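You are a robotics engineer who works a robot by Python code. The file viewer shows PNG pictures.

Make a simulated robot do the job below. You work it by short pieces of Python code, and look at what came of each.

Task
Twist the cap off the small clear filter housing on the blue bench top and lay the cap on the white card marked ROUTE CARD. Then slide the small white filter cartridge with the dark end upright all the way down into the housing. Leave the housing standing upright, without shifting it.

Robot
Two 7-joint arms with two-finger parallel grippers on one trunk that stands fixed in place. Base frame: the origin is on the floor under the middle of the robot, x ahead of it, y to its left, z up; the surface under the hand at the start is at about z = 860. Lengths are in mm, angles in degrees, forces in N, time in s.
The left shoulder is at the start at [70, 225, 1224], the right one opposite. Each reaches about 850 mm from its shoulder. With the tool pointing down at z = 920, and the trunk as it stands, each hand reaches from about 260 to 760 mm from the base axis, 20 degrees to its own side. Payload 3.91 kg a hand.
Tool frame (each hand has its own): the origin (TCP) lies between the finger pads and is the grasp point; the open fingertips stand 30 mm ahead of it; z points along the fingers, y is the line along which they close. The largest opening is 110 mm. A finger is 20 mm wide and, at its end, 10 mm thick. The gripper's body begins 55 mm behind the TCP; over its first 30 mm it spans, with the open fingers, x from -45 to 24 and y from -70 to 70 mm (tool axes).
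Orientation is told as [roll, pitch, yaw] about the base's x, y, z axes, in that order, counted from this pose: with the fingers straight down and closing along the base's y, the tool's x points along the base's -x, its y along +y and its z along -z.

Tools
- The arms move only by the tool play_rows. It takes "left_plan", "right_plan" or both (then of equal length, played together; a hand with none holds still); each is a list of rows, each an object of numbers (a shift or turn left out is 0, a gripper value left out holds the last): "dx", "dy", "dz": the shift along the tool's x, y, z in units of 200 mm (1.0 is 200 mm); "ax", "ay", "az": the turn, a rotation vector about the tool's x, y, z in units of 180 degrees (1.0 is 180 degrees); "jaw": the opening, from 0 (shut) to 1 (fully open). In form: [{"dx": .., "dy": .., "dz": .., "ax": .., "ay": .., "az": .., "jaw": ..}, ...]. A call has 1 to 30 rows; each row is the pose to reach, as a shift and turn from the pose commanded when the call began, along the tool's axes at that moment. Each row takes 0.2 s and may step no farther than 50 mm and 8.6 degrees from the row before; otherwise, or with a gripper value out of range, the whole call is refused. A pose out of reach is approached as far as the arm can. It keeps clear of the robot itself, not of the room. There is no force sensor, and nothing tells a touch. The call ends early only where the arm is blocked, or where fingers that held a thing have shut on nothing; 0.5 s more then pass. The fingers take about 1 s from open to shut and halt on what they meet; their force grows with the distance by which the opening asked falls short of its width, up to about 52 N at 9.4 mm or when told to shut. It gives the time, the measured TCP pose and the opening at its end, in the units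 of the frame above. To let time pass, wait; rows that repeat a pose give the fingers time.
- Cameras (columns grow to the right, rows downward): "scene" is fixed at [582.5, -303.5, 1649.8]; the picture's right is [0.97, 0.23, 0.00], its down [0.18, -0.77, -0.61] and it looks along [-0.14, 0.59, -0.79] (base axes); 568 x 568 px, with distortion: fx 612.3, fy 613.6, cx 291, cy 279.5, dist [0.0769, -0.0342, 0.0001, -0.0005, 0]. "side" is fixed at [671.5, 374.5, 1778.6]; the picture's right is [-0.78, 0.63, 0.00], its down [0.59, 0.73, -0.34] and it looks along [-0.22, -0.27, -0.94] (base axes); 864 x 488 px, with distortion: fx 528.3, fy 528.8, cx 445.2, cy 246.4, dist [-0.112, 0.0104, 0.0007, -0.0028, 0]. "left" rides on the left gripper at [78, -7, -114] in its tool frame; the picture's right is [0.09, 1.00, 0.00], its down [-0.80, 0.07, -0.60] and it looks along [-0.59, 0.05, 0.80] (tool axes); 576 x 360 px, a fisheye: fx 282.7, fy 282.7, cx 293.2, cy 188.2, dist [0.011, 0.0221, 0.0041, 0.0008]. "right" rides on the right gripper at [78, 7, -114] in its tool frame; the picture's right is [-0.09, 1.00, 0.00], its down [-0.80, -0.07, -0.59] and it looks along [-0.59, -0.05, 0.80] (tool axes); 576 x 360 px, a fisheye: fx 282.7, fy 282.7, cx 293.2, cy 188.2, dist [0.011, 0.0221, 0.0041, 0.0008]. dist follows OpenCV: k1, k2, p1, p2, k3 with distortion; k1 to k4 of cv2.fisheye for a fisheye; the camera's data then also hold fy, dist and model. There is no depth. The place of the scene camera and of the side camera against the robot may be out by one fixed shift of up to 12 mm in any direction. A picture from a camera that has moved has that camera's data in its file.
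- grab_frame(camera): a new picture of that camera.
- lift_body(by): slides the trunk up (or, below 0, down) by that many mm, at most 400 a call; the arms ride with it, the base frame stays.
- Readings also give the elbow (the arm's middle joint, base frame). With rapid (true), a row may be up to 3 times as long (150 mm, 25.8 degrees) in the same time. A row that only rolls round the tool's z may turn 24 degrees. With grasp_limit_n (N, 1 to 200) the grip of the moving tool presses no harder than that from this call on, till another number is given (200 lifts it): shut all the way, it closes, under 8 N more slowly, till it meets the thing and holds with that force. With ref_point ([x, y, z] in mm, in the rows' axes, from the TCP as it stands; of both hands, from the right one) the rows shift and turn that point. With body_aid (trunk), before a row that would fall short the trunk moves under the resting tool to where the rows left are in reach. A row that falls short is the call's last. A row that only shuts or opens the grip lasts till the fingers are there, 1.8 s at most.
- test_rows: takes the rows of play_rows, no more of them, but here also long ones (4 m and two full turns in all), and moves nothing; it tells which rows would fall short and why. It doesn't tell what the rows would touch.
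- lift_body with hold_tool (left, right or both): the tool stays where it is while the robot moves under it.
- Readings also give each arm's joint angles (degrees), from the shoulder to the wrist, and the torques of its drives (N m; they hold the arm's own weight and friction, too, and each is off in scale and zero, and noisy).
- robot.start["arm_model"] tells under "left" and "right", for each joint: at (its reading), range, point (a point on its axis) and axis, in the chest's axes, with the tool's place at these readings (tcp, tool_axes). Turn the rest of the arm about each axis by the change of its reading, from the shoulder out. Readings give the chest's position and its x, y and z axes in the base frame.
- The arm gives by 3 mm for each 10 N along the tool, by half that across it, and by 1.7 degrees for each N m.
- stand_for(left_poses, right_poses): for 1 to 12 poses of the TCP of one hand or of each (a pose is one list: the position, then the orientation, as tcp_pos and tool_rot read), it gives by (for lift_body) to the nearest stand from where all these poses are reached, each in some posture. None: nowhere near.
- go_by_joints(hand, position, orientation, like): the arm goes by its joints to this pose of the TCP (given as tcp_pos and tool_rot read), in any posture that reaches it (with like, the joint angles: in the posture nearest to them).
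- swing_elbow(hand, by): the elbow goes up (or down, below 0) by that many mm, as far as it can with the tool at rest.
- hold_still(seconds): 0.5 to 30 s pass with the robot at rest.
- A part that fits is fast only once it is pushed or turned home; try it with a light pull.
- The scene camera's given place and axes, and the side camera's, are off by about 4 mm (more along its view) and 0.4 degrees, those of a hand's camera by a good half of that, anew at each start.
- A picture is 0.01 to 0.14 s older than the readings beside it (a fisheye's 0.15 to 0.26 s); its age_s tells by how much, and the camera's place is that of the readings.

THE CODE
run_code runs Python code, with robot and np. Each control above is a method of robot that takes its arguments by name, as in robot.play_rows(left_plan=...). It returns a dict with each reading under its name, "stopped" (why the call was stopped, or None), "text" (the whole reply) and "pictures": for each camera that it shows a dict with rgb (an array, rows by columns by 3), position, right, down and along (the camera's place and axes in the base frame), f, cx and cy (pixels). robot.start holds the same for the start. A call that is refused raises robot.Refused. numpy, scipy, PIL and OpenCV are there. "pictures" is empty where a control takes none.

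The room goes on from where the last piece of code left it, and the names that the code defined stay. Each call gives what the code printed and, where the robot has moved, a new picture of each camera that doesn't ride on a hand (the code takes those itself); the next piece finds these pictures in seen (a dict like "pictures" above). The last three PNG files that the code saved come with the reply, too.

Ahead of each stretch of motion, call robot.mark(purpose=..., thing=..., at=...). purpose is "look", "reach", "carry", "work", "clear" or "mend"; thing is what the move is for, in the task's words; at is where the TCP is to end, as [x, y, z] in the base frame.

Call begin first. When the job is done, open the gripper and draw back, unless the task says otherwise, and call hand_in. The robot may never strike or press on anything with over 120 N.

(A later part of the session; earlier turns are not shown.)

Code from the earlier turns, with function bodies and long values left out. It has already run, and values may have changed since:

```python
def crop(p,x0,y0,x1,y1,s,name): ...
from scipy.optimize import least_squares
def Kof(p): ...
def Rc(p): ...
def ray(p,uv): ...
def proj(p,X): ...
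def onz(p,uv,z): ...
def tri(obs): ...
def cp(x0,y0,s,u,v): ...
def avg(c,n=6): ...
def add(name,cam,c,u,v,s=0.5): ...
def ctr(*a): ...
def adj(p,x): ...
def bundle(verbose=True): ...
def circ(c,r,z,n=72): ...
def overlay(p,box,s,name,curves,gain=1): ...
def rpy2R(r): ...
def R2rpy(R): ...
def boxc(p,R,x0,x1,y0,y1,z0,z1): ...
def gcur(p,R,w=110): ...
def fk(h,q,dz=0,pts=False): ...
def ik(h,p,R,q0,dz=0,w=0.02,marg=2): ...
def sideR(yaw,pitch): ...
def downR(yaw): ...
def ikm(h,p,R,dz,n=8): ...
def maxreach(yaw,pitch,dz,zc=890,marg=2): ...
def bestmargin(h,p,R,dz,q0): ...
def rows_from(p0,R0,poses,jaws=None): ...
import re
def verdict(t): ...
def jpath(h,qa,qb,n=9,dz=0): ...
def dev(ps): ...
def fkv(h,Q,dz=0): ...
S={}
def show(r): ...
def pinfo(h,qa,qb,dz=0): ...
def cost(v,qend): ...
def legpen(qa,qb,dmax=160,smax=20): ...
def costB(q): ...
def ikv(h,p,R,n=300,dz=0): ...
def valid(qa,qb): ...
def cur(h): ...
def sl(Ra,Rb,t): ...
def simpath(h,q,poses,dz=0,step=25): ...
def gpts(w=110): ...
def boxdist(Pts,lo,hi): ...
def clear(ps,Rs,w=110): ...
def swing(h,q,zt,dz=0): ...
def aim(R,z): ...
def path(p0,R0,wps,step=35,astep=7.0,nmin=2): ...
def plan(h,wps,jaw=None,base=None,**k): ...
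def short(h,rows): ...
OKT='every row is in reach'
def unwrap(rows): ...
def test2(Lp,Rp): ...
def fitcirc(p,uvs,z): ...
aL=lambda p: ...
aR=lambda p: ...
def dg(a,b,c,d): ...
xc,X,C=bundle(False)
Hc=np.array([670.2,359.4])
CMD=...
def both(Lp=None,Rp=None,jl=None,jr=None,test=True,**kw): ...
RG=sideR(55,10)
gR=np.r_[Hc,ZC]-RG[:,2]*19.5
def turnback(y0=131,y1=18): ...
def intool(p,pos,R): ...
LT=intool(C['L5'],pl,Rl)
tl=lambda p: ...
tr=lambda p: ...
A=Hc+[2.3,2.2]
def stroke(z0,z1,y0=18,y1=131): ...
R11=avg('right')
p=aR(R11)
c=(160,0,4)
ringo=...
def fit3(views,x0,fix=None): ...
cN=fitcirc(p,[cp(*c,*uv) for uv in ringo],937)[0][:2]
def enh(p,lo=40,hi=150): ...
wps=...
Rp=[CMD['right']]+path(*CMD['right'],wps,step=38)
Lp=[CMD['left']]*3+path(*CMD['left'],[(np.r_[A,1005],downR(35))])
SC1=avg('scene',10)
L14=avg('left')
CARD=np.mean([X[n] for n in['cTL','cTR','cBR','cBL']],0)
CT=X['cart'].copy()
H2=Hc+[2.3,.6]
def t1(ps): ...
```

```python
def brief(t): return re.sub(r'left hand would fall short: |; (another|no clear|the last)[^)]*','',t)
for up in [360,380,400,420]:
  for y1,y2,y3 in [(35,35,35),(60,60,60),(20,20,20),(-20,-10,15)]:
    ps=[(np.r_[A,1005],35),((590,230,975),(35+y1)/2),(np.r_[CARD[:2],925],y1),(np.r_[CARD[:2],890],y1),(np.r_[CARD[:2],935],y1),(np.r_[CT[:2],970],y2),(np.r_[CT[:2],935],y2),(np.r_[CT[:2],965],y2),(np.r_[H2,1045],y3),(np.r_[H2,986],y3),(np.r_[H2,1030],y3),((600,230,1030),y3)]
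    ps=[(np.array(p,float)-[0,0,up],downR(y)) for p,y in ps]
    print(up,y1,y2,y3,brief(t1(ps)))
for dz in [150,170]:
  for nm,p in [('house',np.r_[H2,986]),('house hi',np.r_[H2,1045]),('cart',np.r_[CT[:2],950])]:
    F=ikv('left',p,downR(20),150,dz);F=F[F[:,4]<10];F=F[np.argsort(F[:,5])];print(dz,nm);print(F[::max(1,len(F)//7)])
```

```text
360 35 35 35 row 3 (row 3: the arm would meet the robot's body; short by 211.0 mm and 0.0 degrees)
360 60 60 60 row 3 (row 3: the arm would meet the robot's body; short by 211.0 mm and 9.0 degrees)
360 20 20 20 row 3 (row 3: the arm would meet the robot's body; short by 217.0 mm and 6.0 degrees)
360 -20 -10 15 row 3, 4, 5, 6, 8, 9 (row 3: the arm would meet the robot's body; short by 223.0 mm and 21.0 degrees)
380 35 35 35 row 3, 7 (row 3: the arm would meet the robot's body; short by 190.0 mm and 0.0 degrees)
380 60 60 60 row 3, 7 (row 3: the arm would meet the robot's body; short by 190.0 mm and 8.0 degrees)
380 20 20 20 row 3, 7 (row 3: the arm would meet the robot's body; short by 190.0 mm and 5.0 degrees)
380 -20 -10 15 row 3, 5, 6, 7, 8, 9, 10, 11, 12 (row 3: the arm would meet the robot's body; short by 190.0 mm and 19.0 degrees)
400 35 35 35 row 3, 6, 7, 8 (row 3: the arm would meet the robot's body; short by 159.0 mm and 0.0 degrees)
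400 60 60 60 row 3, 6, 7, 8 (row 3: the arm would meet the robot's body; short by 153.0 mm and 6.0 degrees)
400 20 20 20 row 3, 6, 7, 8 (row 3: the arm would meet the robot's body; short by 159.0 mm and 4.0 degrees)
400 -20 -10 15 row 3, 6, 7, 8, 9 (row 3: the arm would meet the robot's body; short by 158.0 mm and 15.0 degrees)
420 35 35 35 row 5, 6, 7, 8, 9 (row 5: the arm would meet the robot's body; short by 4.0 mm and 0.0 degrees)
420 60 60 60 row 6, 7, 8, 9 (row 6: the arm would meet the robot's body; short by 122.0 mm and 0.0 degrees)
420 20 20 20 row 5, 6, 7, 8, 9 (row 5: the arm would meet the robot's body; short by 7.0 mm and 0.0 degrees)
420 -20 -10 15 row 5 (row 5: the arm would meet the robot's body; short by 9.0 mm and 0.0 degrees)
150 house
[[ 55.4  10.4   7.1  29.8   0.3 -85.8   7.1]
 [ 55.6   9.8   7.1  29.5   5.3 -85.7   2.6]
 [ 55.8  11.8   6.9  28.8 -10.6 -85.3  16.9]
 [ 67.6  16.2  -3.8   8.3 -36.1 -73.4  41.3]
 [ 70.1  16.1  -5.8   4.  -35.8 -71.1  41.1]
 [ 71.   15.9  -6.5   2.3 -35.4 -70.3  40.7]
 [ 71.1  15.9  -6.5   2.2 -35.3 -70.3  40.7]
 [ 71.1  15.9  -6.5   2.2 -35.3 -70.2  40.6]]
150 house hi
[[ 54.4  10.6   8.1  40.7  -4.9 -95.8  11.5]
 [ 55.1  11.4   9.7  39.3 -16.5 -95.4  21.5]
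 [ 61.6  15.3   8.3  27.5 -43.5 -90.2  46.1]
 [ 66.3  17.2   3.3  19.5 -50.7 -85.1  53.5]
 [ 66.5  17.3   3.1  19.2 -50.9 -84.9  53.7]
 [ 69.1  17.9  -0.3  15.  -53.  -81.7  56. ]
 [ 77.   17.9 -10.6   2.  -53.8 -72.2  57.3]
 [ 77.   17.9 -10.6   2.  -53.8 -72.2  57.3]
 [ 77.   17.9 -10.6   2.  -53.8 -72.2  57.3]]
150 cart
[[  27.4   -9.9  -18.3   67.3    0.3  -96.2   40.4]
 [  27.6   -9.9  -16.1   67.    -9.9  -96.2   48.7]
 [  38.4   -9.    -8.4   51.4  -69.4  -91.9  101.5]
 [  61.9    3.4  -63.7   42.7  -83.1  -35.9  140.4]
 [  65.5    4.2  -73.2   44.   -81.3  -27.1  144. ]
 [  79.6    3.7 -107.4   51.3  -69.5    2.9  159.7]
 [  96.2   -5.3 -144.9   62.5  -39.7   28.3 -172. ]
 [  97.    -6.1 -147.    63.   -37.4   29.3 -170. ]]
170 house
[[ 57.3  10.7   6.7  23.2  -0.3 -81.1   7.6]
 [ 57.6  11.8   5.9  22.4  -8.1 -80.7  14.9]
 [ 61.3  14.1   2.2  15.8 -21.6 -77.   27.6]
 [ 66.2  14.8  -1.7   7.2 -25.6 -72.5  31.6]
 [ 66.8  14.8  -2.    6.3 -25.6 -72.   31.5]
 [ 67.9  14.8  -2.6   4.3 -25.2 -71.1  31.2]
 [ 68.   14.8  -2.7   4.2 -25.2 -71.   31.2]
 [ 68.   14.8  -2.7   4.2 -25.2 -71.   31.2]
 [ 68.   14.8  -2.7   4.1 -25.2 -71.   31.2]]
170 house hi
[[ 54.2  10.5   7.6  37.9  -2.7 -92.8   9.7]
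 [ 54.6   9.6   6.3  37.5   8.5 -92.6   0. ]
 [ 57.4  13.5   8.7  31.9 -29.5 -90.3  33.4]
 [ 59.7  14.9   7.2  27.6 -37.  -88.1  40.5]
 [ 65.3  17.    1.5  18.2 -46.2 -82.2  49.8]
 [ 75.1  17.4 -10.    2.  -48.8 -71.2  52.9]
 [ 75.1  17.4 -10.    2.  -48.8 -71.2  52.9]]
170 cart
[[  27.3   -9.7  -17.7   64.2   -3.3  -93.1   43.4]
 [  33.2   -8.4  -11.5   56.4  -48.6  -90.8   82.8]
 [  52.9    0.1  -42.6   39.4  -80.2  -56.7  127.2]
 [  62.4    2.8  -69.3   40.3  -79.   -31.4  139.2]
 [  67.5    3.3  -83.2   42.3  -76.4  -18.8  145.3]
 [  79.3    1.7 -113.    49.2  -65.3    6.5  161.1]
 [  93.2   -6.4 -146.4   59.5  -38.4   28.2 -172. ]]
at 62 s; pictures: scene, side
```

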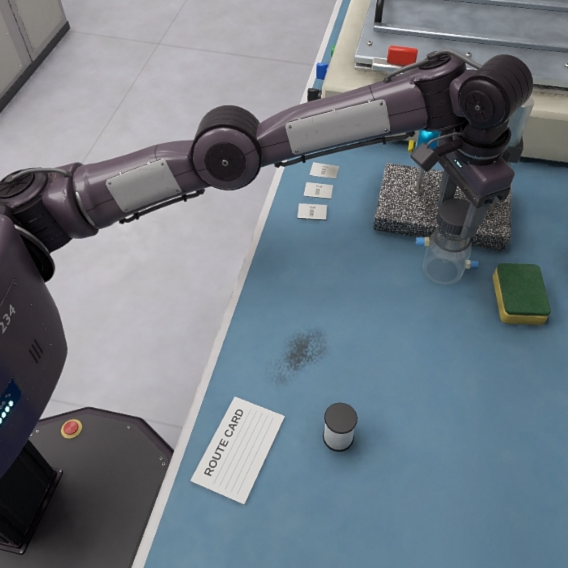

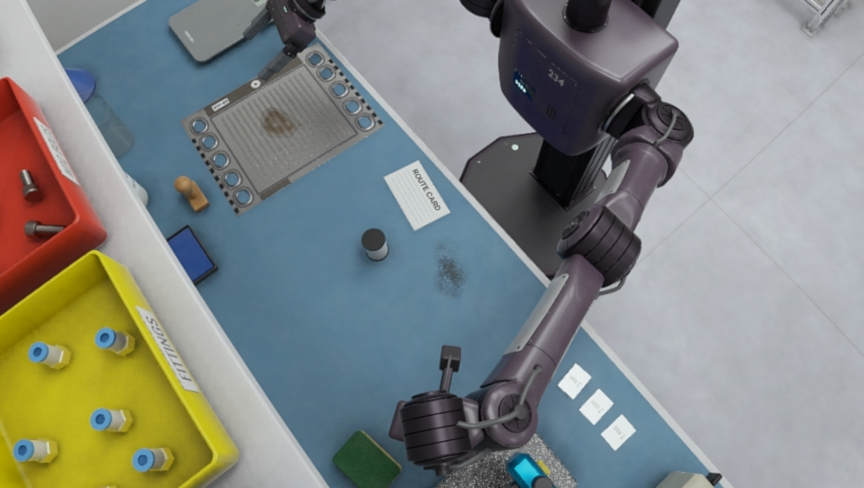

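```python
routes={'a':[((650,220,985),20),((560,70,975),0)],'b':[((640,240,960),20),((590,170,925),0),((480,90,915),-10)],'c':[((600,270,960),20),((530,200,910),0)],'d':[((560,320,980),20),((470,230,920),0)],'e':[((665,240,985),20),((640,160,930),0),((500,110,920),-10)]}
for up in [370,400,420]:
  for k,rt in routes.items():
    y1,y2,y3=-20,-10,15
    ps=[(np.r_[A,1005],35)]+rt+[(np.r_[CARD[:2],915],y1),(np.r_[CARD[:2],890],y1),(np.r_[CARD[:2],925],y1),(np.r_[CT[:2],965],y2),(np.r_[CT[:2],935],y2),(np.r_[CT[:2],960],y2),(np.r_[H2,1045],y3),(np.r_[H2,986],y3),(np.r_[H2,1030],y3)]
    ps=[(np.array(p,float)-[0,0,up],downR(y)) for p,y in ps]
    print(up,k,'card row',len(rt)+2,brief(t1(ps)))
```

```text
370 a card row 4 row 3, 4, 5, 6, 7, 9 (row 3: the arm would meet the robot's body; short by 19.0 mm and 2.0 degrees)
370 b card row 5 row 8, 9, 10, 11, 12, 13 (row 8: the arm would meet the robot's body; short by 138.0 mm and 10.0 degrees)
370 c card row 4 row 4, 7, 8, 9, 10, 11, 12 (row 4: the arm would meet the robot's body; short by 155.0 mm and 14.0 degrees)
370 d card row 4 row 3, 4, 5, 6, 7 (row 3: the arm would meet the robot's body; short by 120.0 mm and 17.0 degrees)
370 e card row 5 row 4, 7, 8, 9, 10, 11, 12, 13 (row 4: the arm would meet the robot's body; short by 25.0 mm and 2.0 degrees)
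400 a card row 4 row 4, 5, 6, 7 (row 4: the arm would meet the robot's body; short by 117.0 mm and 15.0 degrees)
400 b card row 5 row 5, 8, 9, 10, 11 (row 5: the arm would meet the robot's body; short by 29.0 mm and 3.0 degrees)
400 c card row 4 row 4, 7, 8, 9, 10 (row 4: the arm would meet the robot's body; short by 27.0 mm and 3.0 degrees)
400 d card row 4 row 4, 7, 8, 9, 10 (row 4: the arm would meet the robot's body; short by 22.0 mm and 2.0 degrees)
400 e card row 5 row 5, 8, 9, 10, 11, 12 (row 5: the arm would meet the robot's body; short by 33.0 mm and 3.0 degrees)
420 a card row 4 every row is in reach
420 b card row 5 every row is in reach
420 c card row 4 every row is in reach
420 d card row 4 every row is in reach
420 e card row 5 every row is in reach
at 62 s; pictures: scene, side
```

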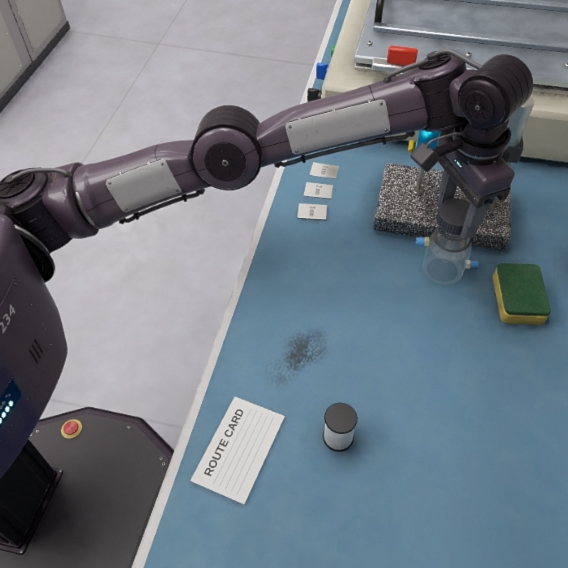

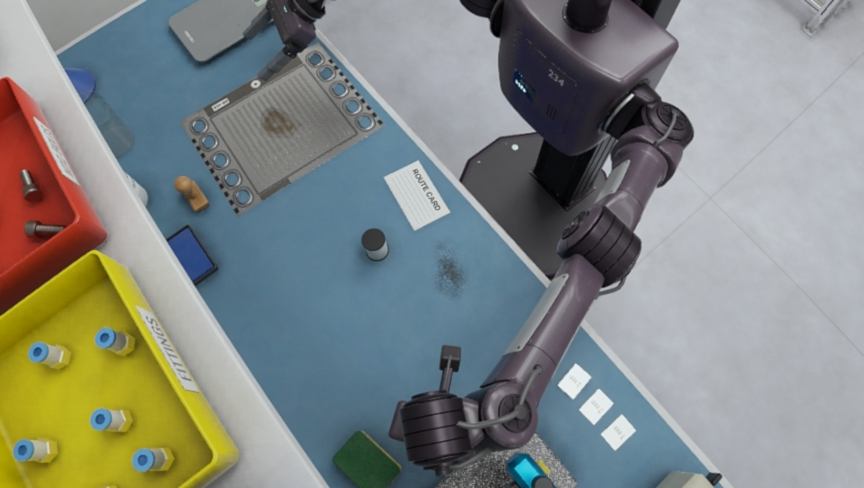

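```python
def full(up,rt,z0=1005,y1=-20,y2=-10,y3=15):
    ps=[(np.r_[A,z0],35)]+rt+[(np.r_[CARD[:2],915],y1),(np.r_[CARD[:2],890],y1),(np.r_[CARD[:2],925],y1),(np.r_[CT[:2],965],y2),(np.r_[CT[:2],935],y2),(np.r_[CT[:2],960],y2),(np.r_[H2,1045],y3),(np.r_[H2,986],y3),(np.r_[H2,1030],y3)]
    return brief(t1([(np.array(p,float)-[0,0,up],downR(y)) for p,y in ps]))
rs={'f':[((670,280,975),25),((650,200,920),10),((480,100,905),-10)],'g':[((620,290,985),25),((540,220,905),0),((450,80,900),-15)],'h':[((560,330,990),25),((400,220,905),0),((400,60,900),-15)]}
ok400=[]
for k,rt in rs.items():
    t=full(400,rt);print(400,k,t)
    if t==OKT: ok400.append(k)
for up,z0 in [(420,1025),(430,1035),(440,1045)]:
    print(up,z0,full(up,[((600,270,990),20),((510,150,925),0)],z0))
```

```text
400 f row 5, 8, 9, 10, 11 (row 5: the arm would meet the robot's body; short by 23.0 mm and 2.0 degrees)
400 g row 5, 8, 9, 10, 11, 12 (row 5: the arm would meet the robot's body; short by 14.0 mm and 1.0 degrees)
400 h row 5, 8, 9, 10, 11 (row 5: the arm would meet the robot's body; short by 7.0 mm and 1.0 degrees)
420 1025 every row is in reach
430 1035 row 11 (row 11: the arm is stretched; short by 4.0 mm and 0.0 degrees)
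440 1045 row 11 (row 11: joint 4 at its end; short by 11.0 mm and 0.0 degrees)
at 62 s; pictures: scene, side
```

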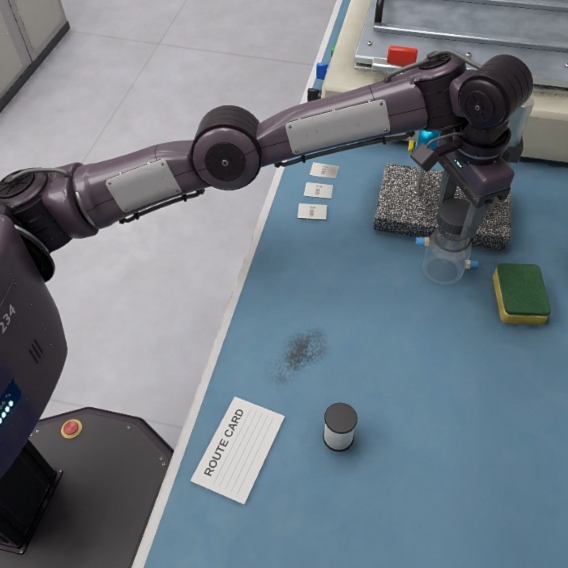

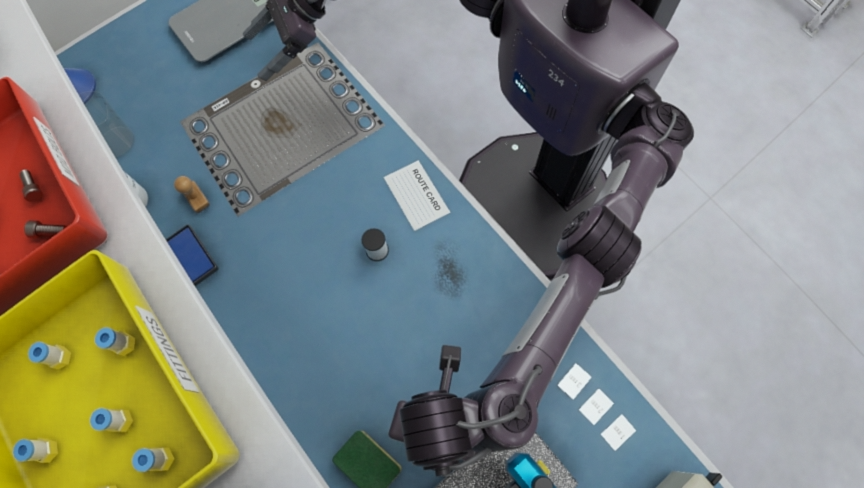

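```python
robot.mark(purpose='carry',thing='cap of the filter housing',at=[670,361,1030])
r=robot.lift_body(by=25);show(r)
r=robot.lift_body(by=400,hold_tool='left');show(r)
print(full(0,[((600,270,990),20),((510,150,925),0)],1030))
L15=avg('left');crop(L15,120,20,480,240,3,'a.png')
SC2=avg('scene',10);crop(SC2,390,160,500,300,7,'b.png')
```

```text
t 63.3 stopped None chest [5.0, -0.3, 1018.4]
  left [670.5, 360.3, 1030.0] [0.3, -0.3, 35.0] w 54.7 q [106.2, 16.3, 12.7, 3.2, -43.1, -115.2, 63.0] tau [22.64, -2.09, 0.75, 7.53, -0.06, -0.15, 0.16] elb [340.9, 313.0, 1118.8]
  right [499.7, -380.1, 1014.1] [0.2, 57.9, 165.1] w 100.4 q [111.2, 85.1, -75.6, 127.4, -83.3, -24.9, -39.0] tau [9.23, -3.47, 7.35, -2.86, 1.01, -0.71, -0.06] elb [109.7, -523.3, 1041.3]
t 69.9 stopped None chest [6.1, -1.2, 1418.9]
  left [670.1, 360.1, 1029.5] [0.2, -0.3, 35.0] w 54.7 q [64.3, 17.5, -4.0, 14.2, -44.6, -74.4, 64.3] tau [21.39, 2.67, 1.56, 7.68, -0.2, -0.16, 0.12] elb [339.6, 313.5, 1313.9]
  right [499.2, -380.4, 1416.1] [0.2, 57.9, 165.1] w 100.4 q [110.7, 85.2, -74.9, 127.7, -83.5, -24.8, -38.9] tau [9.03, -4.15, 7.19, -3.17, 1.01, -0.7, -0.04] elb [110.3, -520.4, 1440.0]
every row is in reach
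at 70 s; pictures: scene, side, a.png, b.png
```

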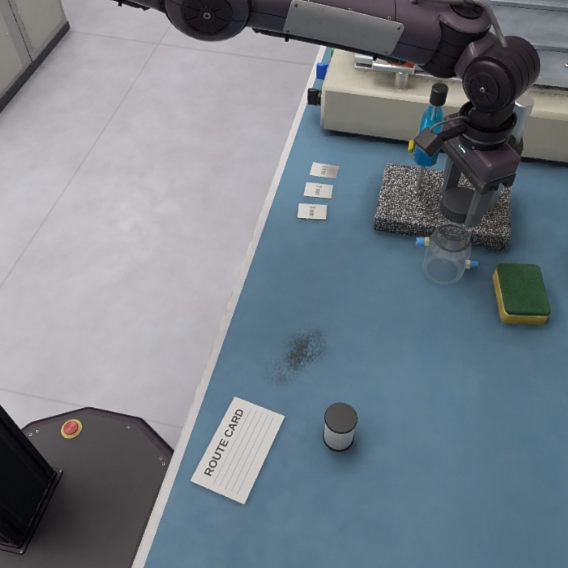

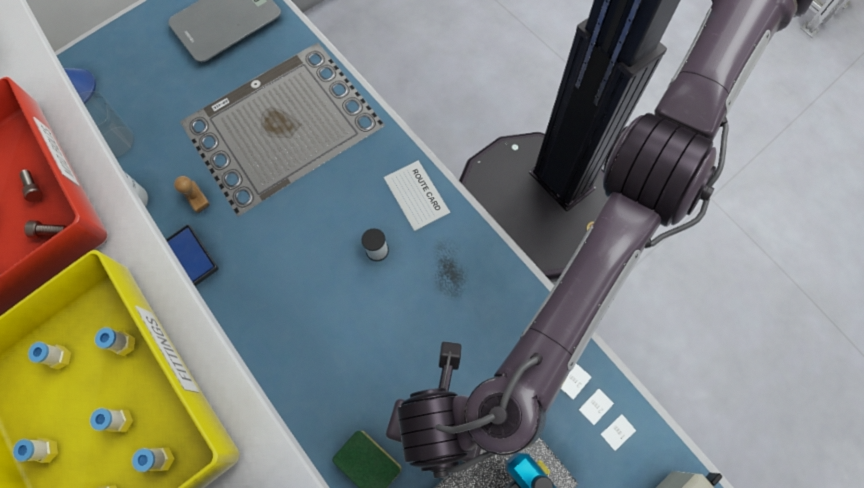

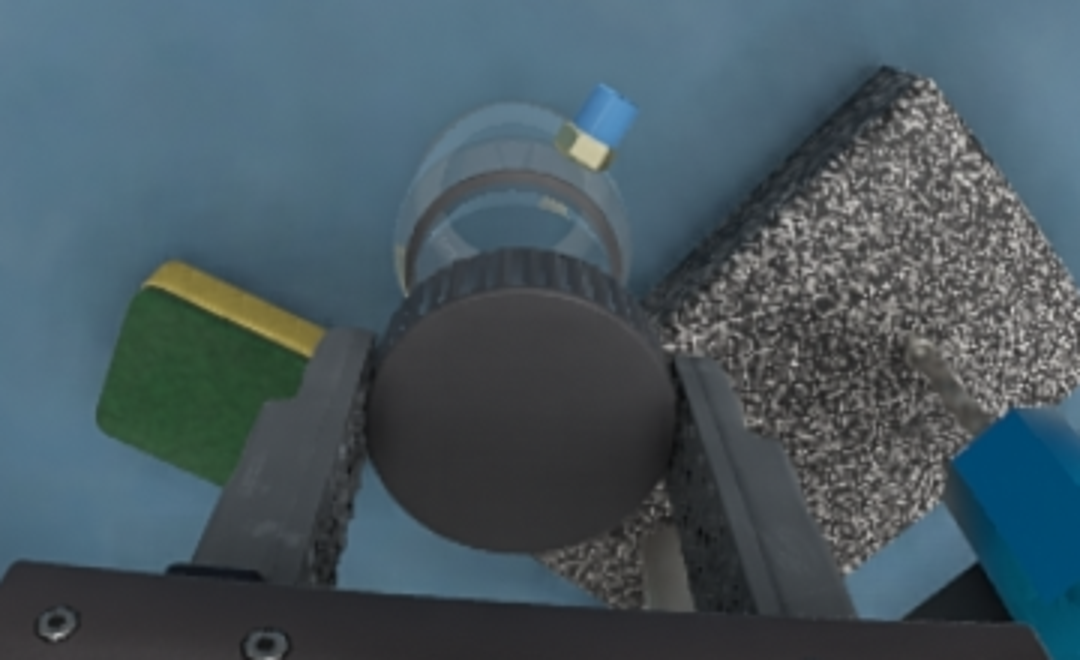

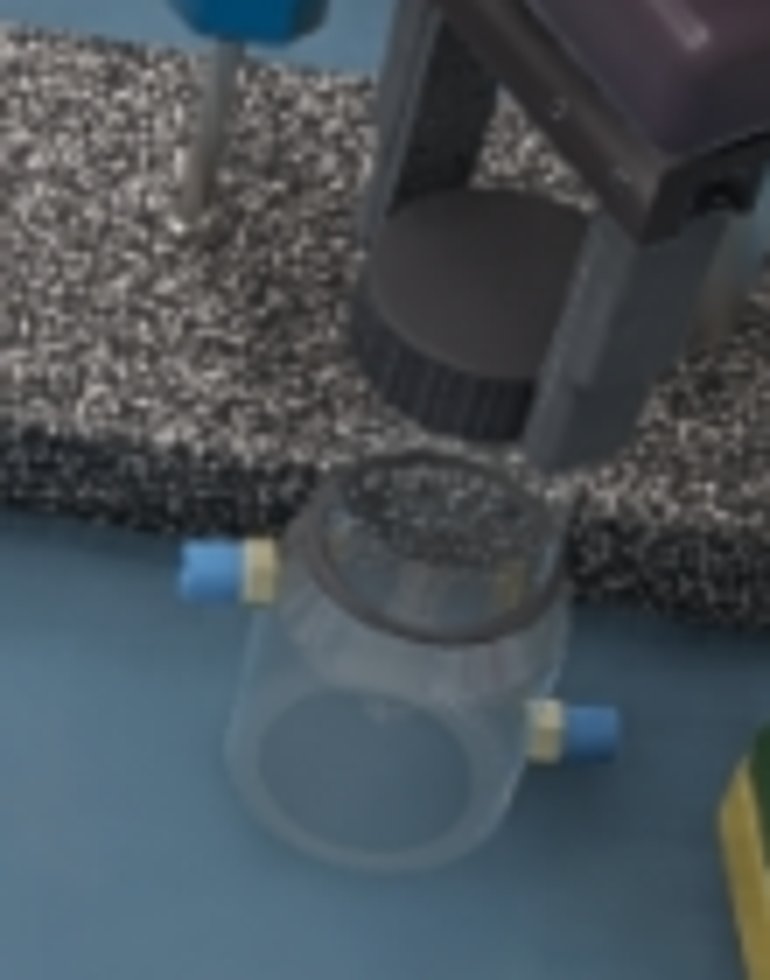

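```python
CMD['left']=(np.array([670.3,360.4,1030.]),rpy2R([.2,-.25,35]));CMD['right']=cur('right')
Lp=path(*CMD['left'],[((600,270,995),downR(20)),((500,150,935),downR(0)),(np.r_[CARD[:2],908],downR(-20))],step=38)+[(np.r_[CARD[:2],z],downR(-20)) for z in(899,894,891.6)]
robot.mark(purpose='carry',thing='cap to the ROUTE CARD',at=[CARD[0],CARD[1],891.6])
r=both(Lp)
L16=avg('left');crop(L16,0,0,576,360,2,'a.png')
overlay(dict(C['sc'],rgb=avg('scene')['rgb']),(180,380,300,510),7,'b.png',[circ(cur('left')[0],28,859)],1.3)
crop(avg('side'),345,145,475,275,7,'c.png')
```

```text
t 73.7 stopped None chest [3.3, -3.2, 1419.4]
  left [431.1, -3.7, 893.3] [0.0, 0.0, -20.1] w 54.7 q [17.2, -1.5, -30.1, 69.8, -57.3, -81.4, 66.3] tau [11.28, -4.35, 0.55, 6.39, -0.12, 0.33, 0.03] elb [173.5, 205.9, 1141.8]
  right [499.2, -381.0, 1415.0] [0.1, 58.1, 165.0] w 100.4 q [110.6, 84.9, -75.0, 127.5, -83.5, -25.1, -38.8] tau [7.74, -4.32, 6.69, -2.89, 1.11, -0.82, -0.03] elb [111.3, -520.0, 1438.9]
   ["left joints allow a turn about the tool's z of: [330.0, -180.0]"]
  err left [-3.2 -0.2  1.7] [ 0.   0.  -0.1]
  err right [ 0.  -0.6 -1.1] [-0.  -0.2 -0. ]
at 74 s; pictures: scene, side, a.png, b.png, c.png
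```

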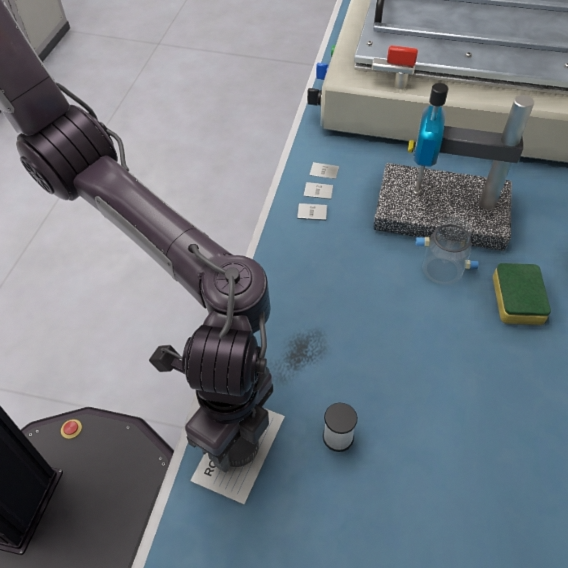

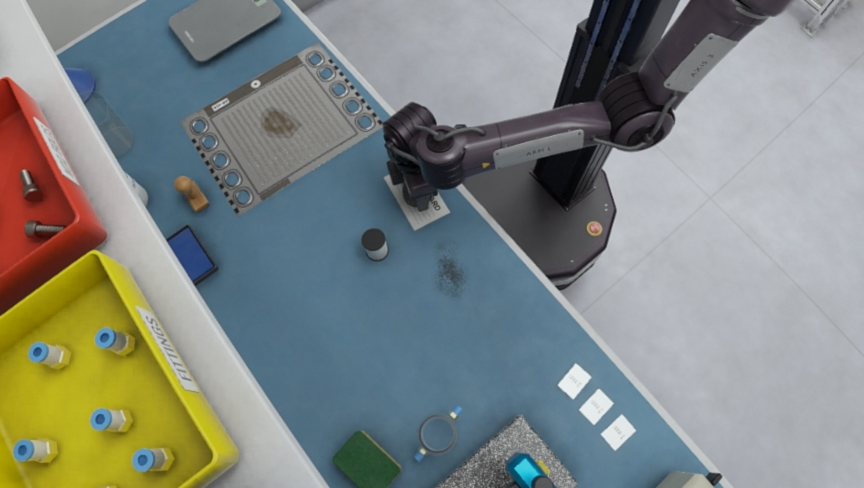

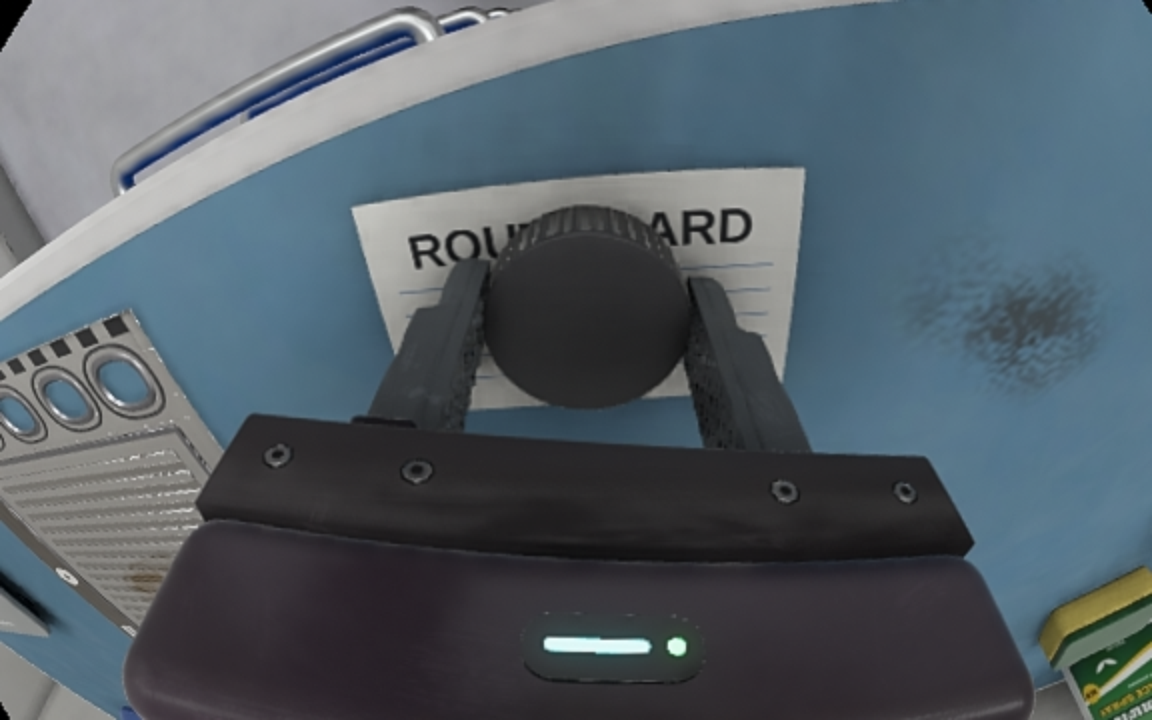

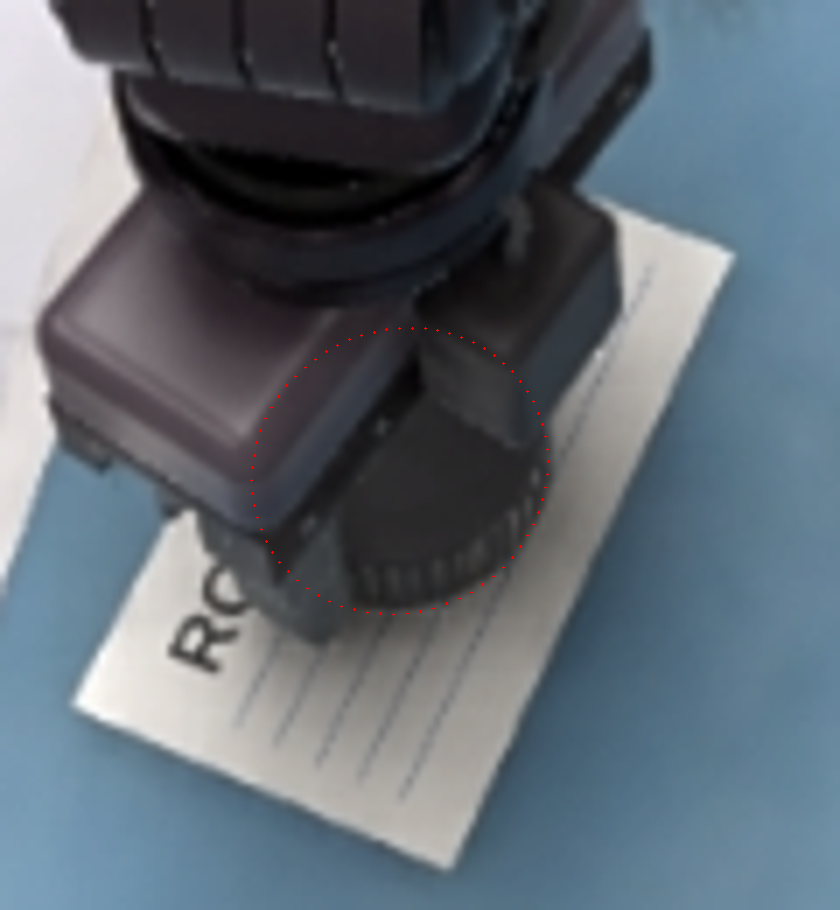

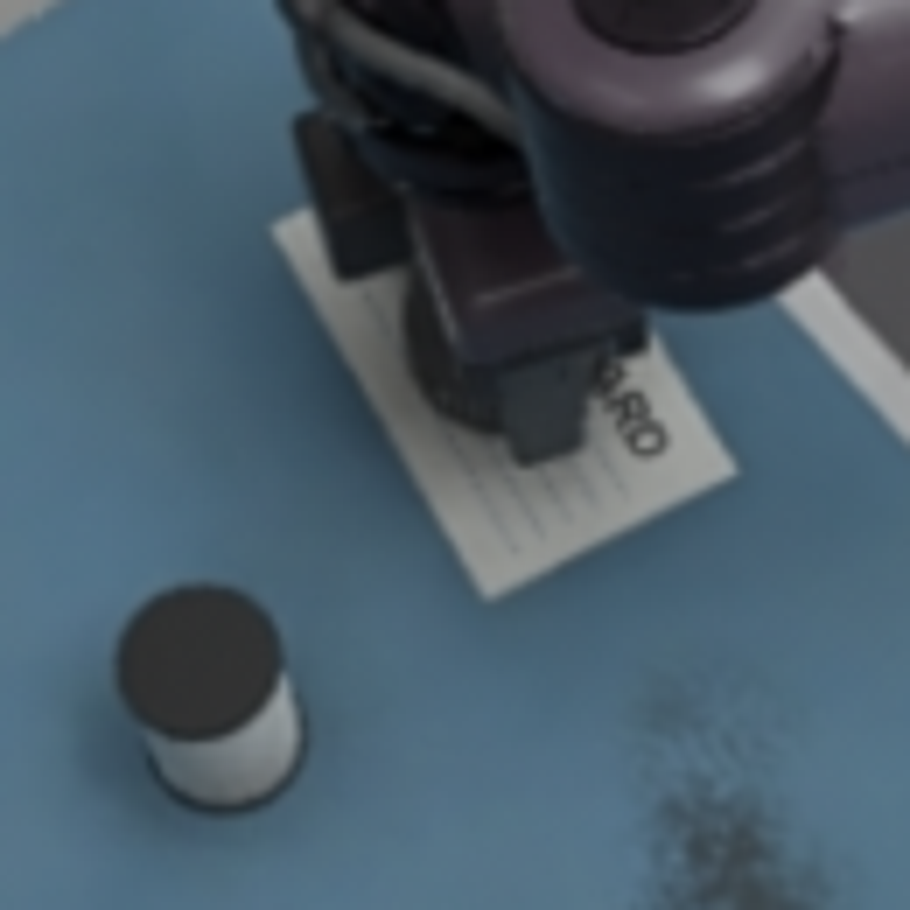

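```python
SD3=avg('side',12);SC3=avg('scene',12)
robot.mark(purpose='clear',thing='cap on the ROUTE CARD',at=[CARD[0],CARD[1],891])
r=both([(np.r_[CARD[:2],890.6],downR(-20))]*2,jl=[None,70])
Lp=path(*CMD['left'],[(np.r_[CARD[:2]+[2,1],925],downR(-20)),((497,19,962),downR(-15)),(np.r_[CT[:2]+[1.5,0],957],downR(-10))],step=26)
print(np.array([p for p,_ in Lp]))
robot.mark(purpose='reach',thing='filter cartridge',at=[CT[0],CT[1],938])
r=both(Lp)
L17=avg('left');pl17=cur('left')
overlay(aL(L17),(190,70,400,220),5,'a.png',[circ(CT,21,916.1),circ(CT,21,859)],1.3)
crop(SD3,400,395,480,475,12,'b.png')
crop(avg('scene'),290,350,400,470,8,'c.png')
```

```text
t 75.2 stopped None chest [3.2, -3.2, 1419.3]
  left [431.2, -1.4, 891.2] [0.0, 0.1, -20.1] w 69.5 q [17.3, -1.5, -30.4, 69.4, -57.0, -81.0, 66.2] tau [12.46, -4.63, 1.52, 6.95, -0.05, 0.0, 0.1] elb [177.1, 205.7, 1137.3]
  right [499.1, -380.8, 1415.1] [0.1, 58.1, 165.1] w 100.4 q [110.6, 84.8, -75.0, 127.5, -83.5, -25.1, -38.8] tau [7.93, -3.68, 6.96, -3.2, 1.2, -0.8, -0.1] elb [112.6, -523.4, 1443.1]
   ["left joints allow a turn about the tool's z of: [330.0, -170.0]"]
  err left [-3.1  2.1  0.6] [ 0.   0.1 -0.1]
  err right [-0.1 -0.4 -1. ] [-0.  -0.2  0.1]
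[[434.6  -3.3 904.8]
 [436.8  -2.2 927.3]
 [451.3   3.  944.6]
 [476.5  11.9 957.9]
 [500.9  20.4 962. ]
 [523.9  28.3 961.6]
 [548.1  36.5 959.3]
 [560.6  40.7 957. ]]
t 79.3 stopped None chest [5.8, -2.9, 1418.1]
  left [558.7, 41.2, 959.1] [-0.1, 0.2, -10.0] w 69.5 q [72.1, 3.1, -99.5, 44.9, -69.9, -5.2, 122.2] tau [19.83, -1.06, 5.31, 0.48, -0.08, -0.19, 0.2] elb [354.5, 222.3, 1324.2]
  right [499.7, -380.9, 1414.8] [0.2, 58.0, 165.2] w 100.4 q [110.7, 85.0, -74.8, 127.7, -83.7, -24.9, -38.7] tau [8.59, -3.35, 6.77, -2.94, 1.16, -0.72, -0.04] elb [111.3, -522.1, 1439.6]
   ["left joints allow a turn about the tool's z of: [330.0, -160.0]"]
  err left [-1.9  0.5  2.1] [-0.1  0.2  0. ]
  err right [ 0.5 -0.5 -1.3] [-0.  -0.1  0.1]
at 79 s; pictures: scene, side, a.png, b.png, c.png
```

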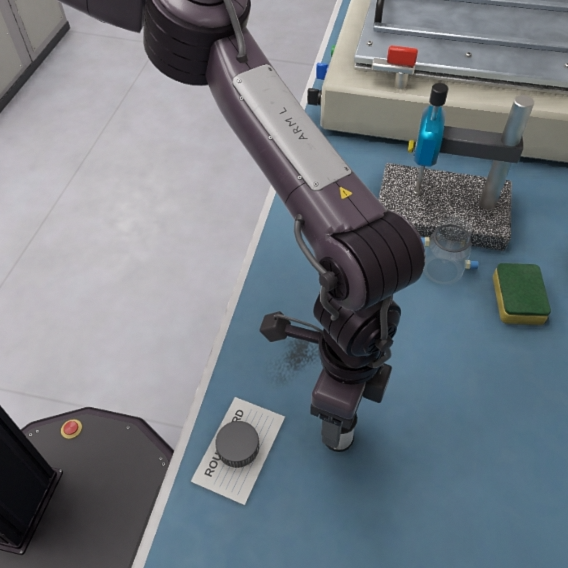

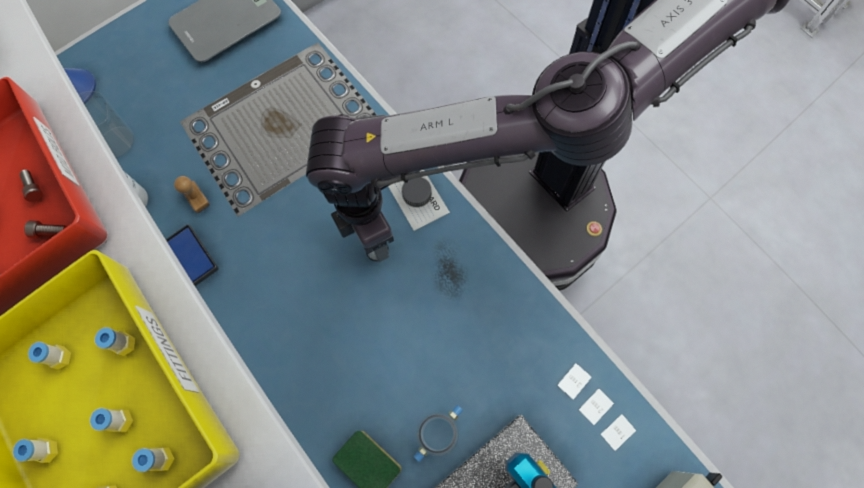

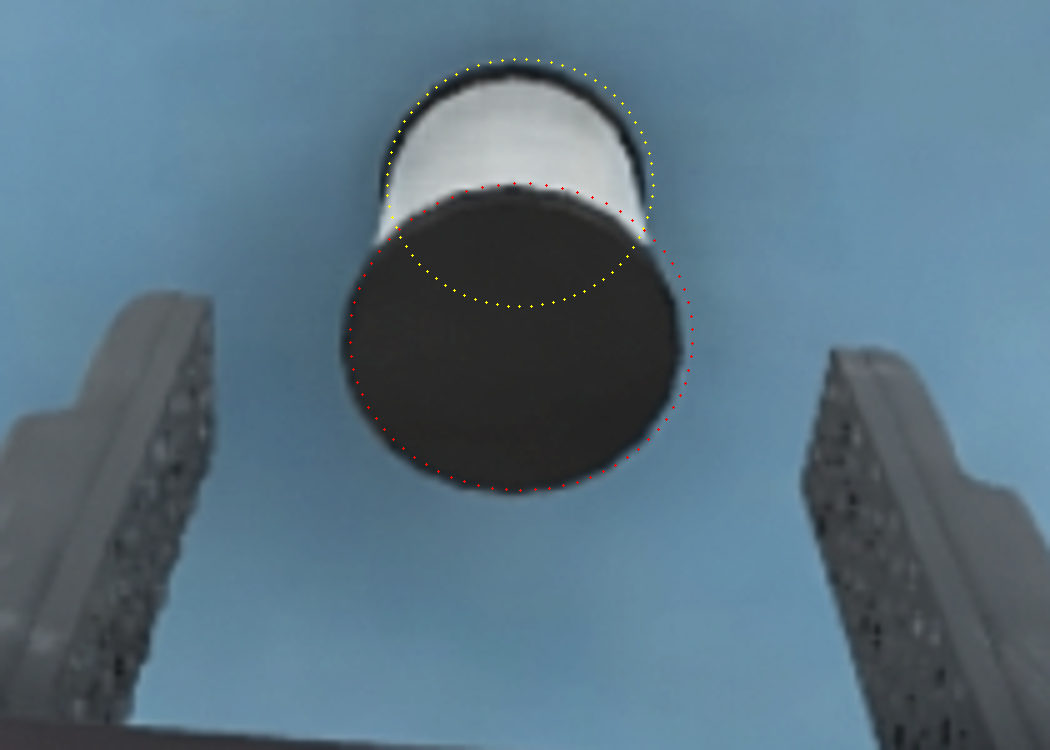

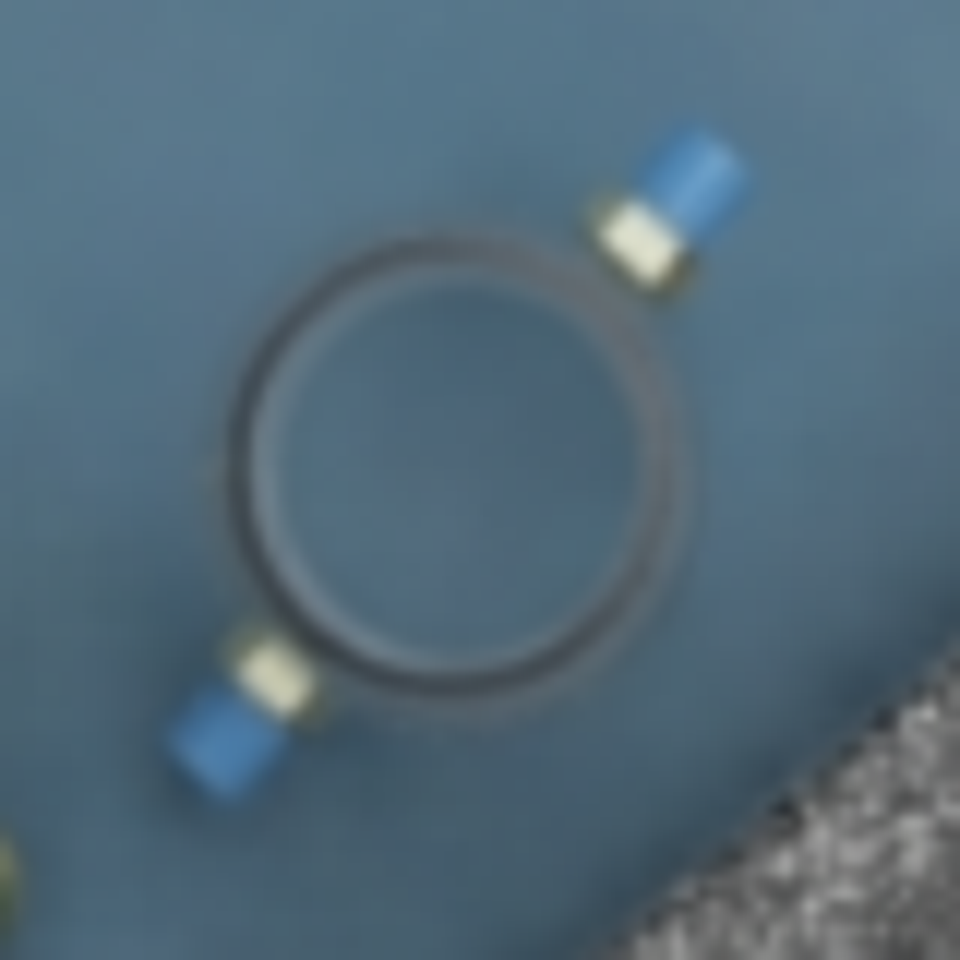

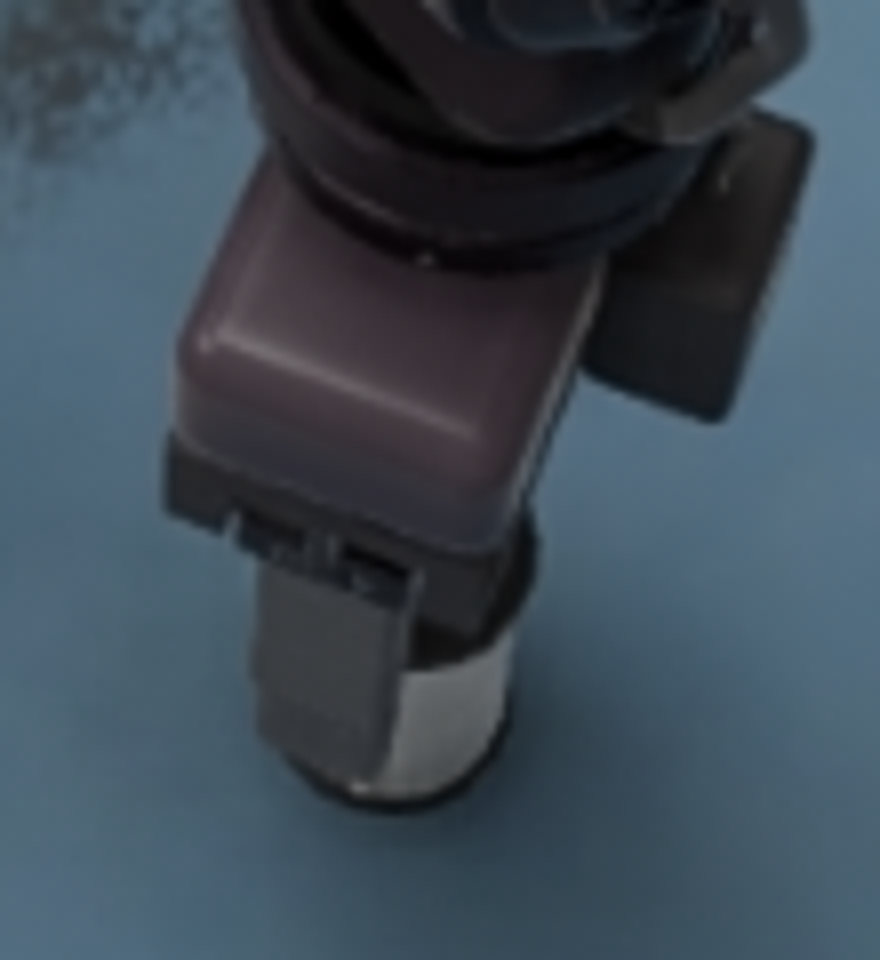

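```python
c=(190,70,5)
pts=[cp(*c,a,b) for a,b in [(341,348),(683,345),(512,495),(515,197),(385,445),(640,443),(372,262),(655,262)]]
for z in [41,43,45]: print(z,fitcirc(LT,pts,z))
c=(400,395,12)
print('ring side',fitcirc(C['sd'],[cp(*c,a,b) for a,b in [(237,470),(450,246),(455,685),(300,310),(300,625),(610,625),(672,470)]],938.5))
print('cap before (side)',onz(C['sd'],cp(390,385,8,386,377),958.3))
print('fittings',tri([(C['sc'],cp(390,190,8,208,412)),(C['sd'],cp(*c,726,148))]),tri([(C['sc'],cp(390,190,8,705,596)),(C['sd'],cp(*c,196,773))]))
for down in [0,30,60,100]:
  for y3 in [0,15,35]:
    ps=[(np.r_[CT[:2],938],-10),(np.r_[CT[:2]+[2,5],970],-10),(np.r_[H2,1045+down],y3),(np.r_[H2,986+down],y3),(np.r_[H2,1030+down],y3)]
    print(down,y3,brief(t1([(p,downR(y)) for p,y in ps])))
```

```text
41 (array([-1.3, -0.4, 20.7]), np.float64(0.2974110369522869))
43 (array([-2.3, -0.3, 21. ]), np.float64(0.30125180962343023))
45 (array([-3.3, -0.2, 21.3]), np.float64(0.3050925940305369))
ring side (array([672.3, 360.5,  27. ]), np.float64(0.5899377086706359))
cap before (side) [670.3 359.3 958.3]
fittings (array([620.9, 351.5, 924.5]), [0.1, 0.1]) (array([724.6, 368.9, 876. ]), [0.5, 0.5])
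0 0 row 4 (row 4: the arm is stretched; short by 5.0 mm and 0.0 degrees)
0 15 row 4 (row 4: the arm is stretched; short by 6.0 mm and 0.0 degrees)
0 35 row 4 (row 4: the arm is stretched; short by 5.0 mm and 0.0 degrees)
30 0 every row is in reach
30 15 every row is in reach
30 35 every row is in reach
60 0 every row is in reach
60 15 every row is in reach
60 35 every row is in reach
100 0 every row is in reach
100 15 every row is in reach
100 35 every row is in reach
at 79 s; pictures: scene, side
```

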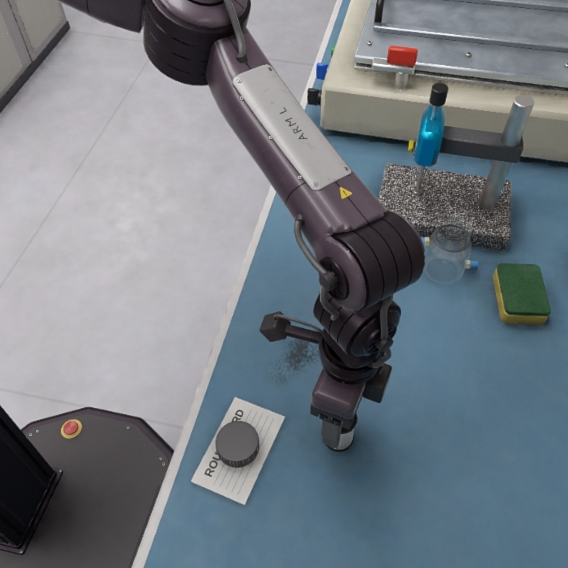

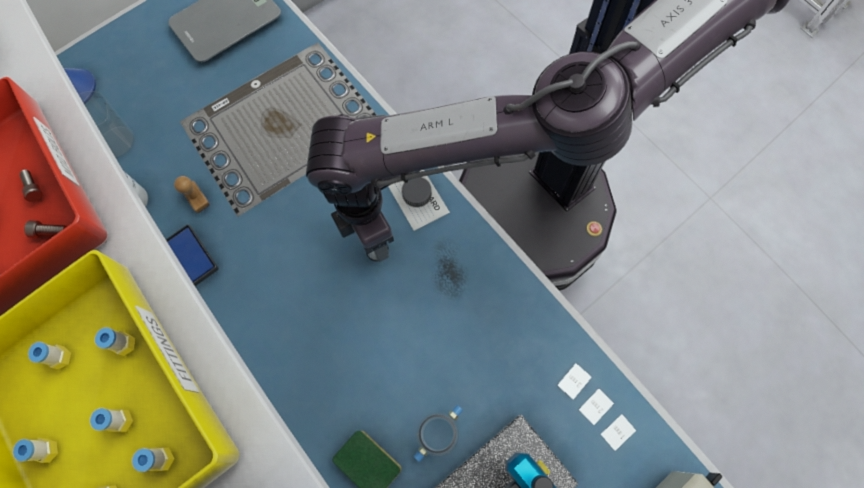

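```python
H2=np.array([672.5,360.3])
g=CMD['left'][0]+[1.2,-.5,0];Rg=downR(-10)
robot.mark(purpose='reach',thing='filter cartridge',at=[CT[0],CT[1],938])
r=both([(np.r_[g[:2],z],Rg) for z in(950,941,936.7,936.7,936.7)],jl=[62,56,54,48,0],grasp_limit_n=22)
L18=avg('left');crop(L18,190,70,400,220,5,'a.png')
overlay(dict(C['sc'],rgb=avg('scene')['rgb']),(300,380,380,460),10,'b.png',[],1.8)
overlay(dict(C['sd'],rgb=avg('side')['rgb']),(340,205,410,275),10,'c.png',[],1.8)
```

```text
t 82.1 stopped None chest [5.9, -2.9, 1418.1]
  left [561.5, 40.6, 936.0] [-0.1, 0.3, -9.9] w 39.9 q [70.0, 0.2, -100.6, 38.8, -67.8, -4.3, 119.6] tau [19.62, -1.16, 4.44, 0.0, -0.28, -0.02, 0.09] elb [349.7, 205.2, 1314.2]
  right [499.9, -380.5, 1415.1] [0.2, 58.0, 165.2] w 100.4 q [110.7, 85.0, -74.8, 127.7, -83.7, -24.9, -38.7] tau [8.48, -3.37, 7.0, -2.46, 1.12, -0.78, -0.06] elb [111.3, -522.1, 1439.6]
   ["left joints allow a turn about the tool's z of: [320.0, -160.0]"]
  err left [-0.3  0.4 -0.7] [-0.   0.3  0.1]
  err right [ 0.7 -0.1 -1. ] [-0.  -0.1  0.1]
at 82 s; pictures: scene, side, a.png, b.png, c.png
```

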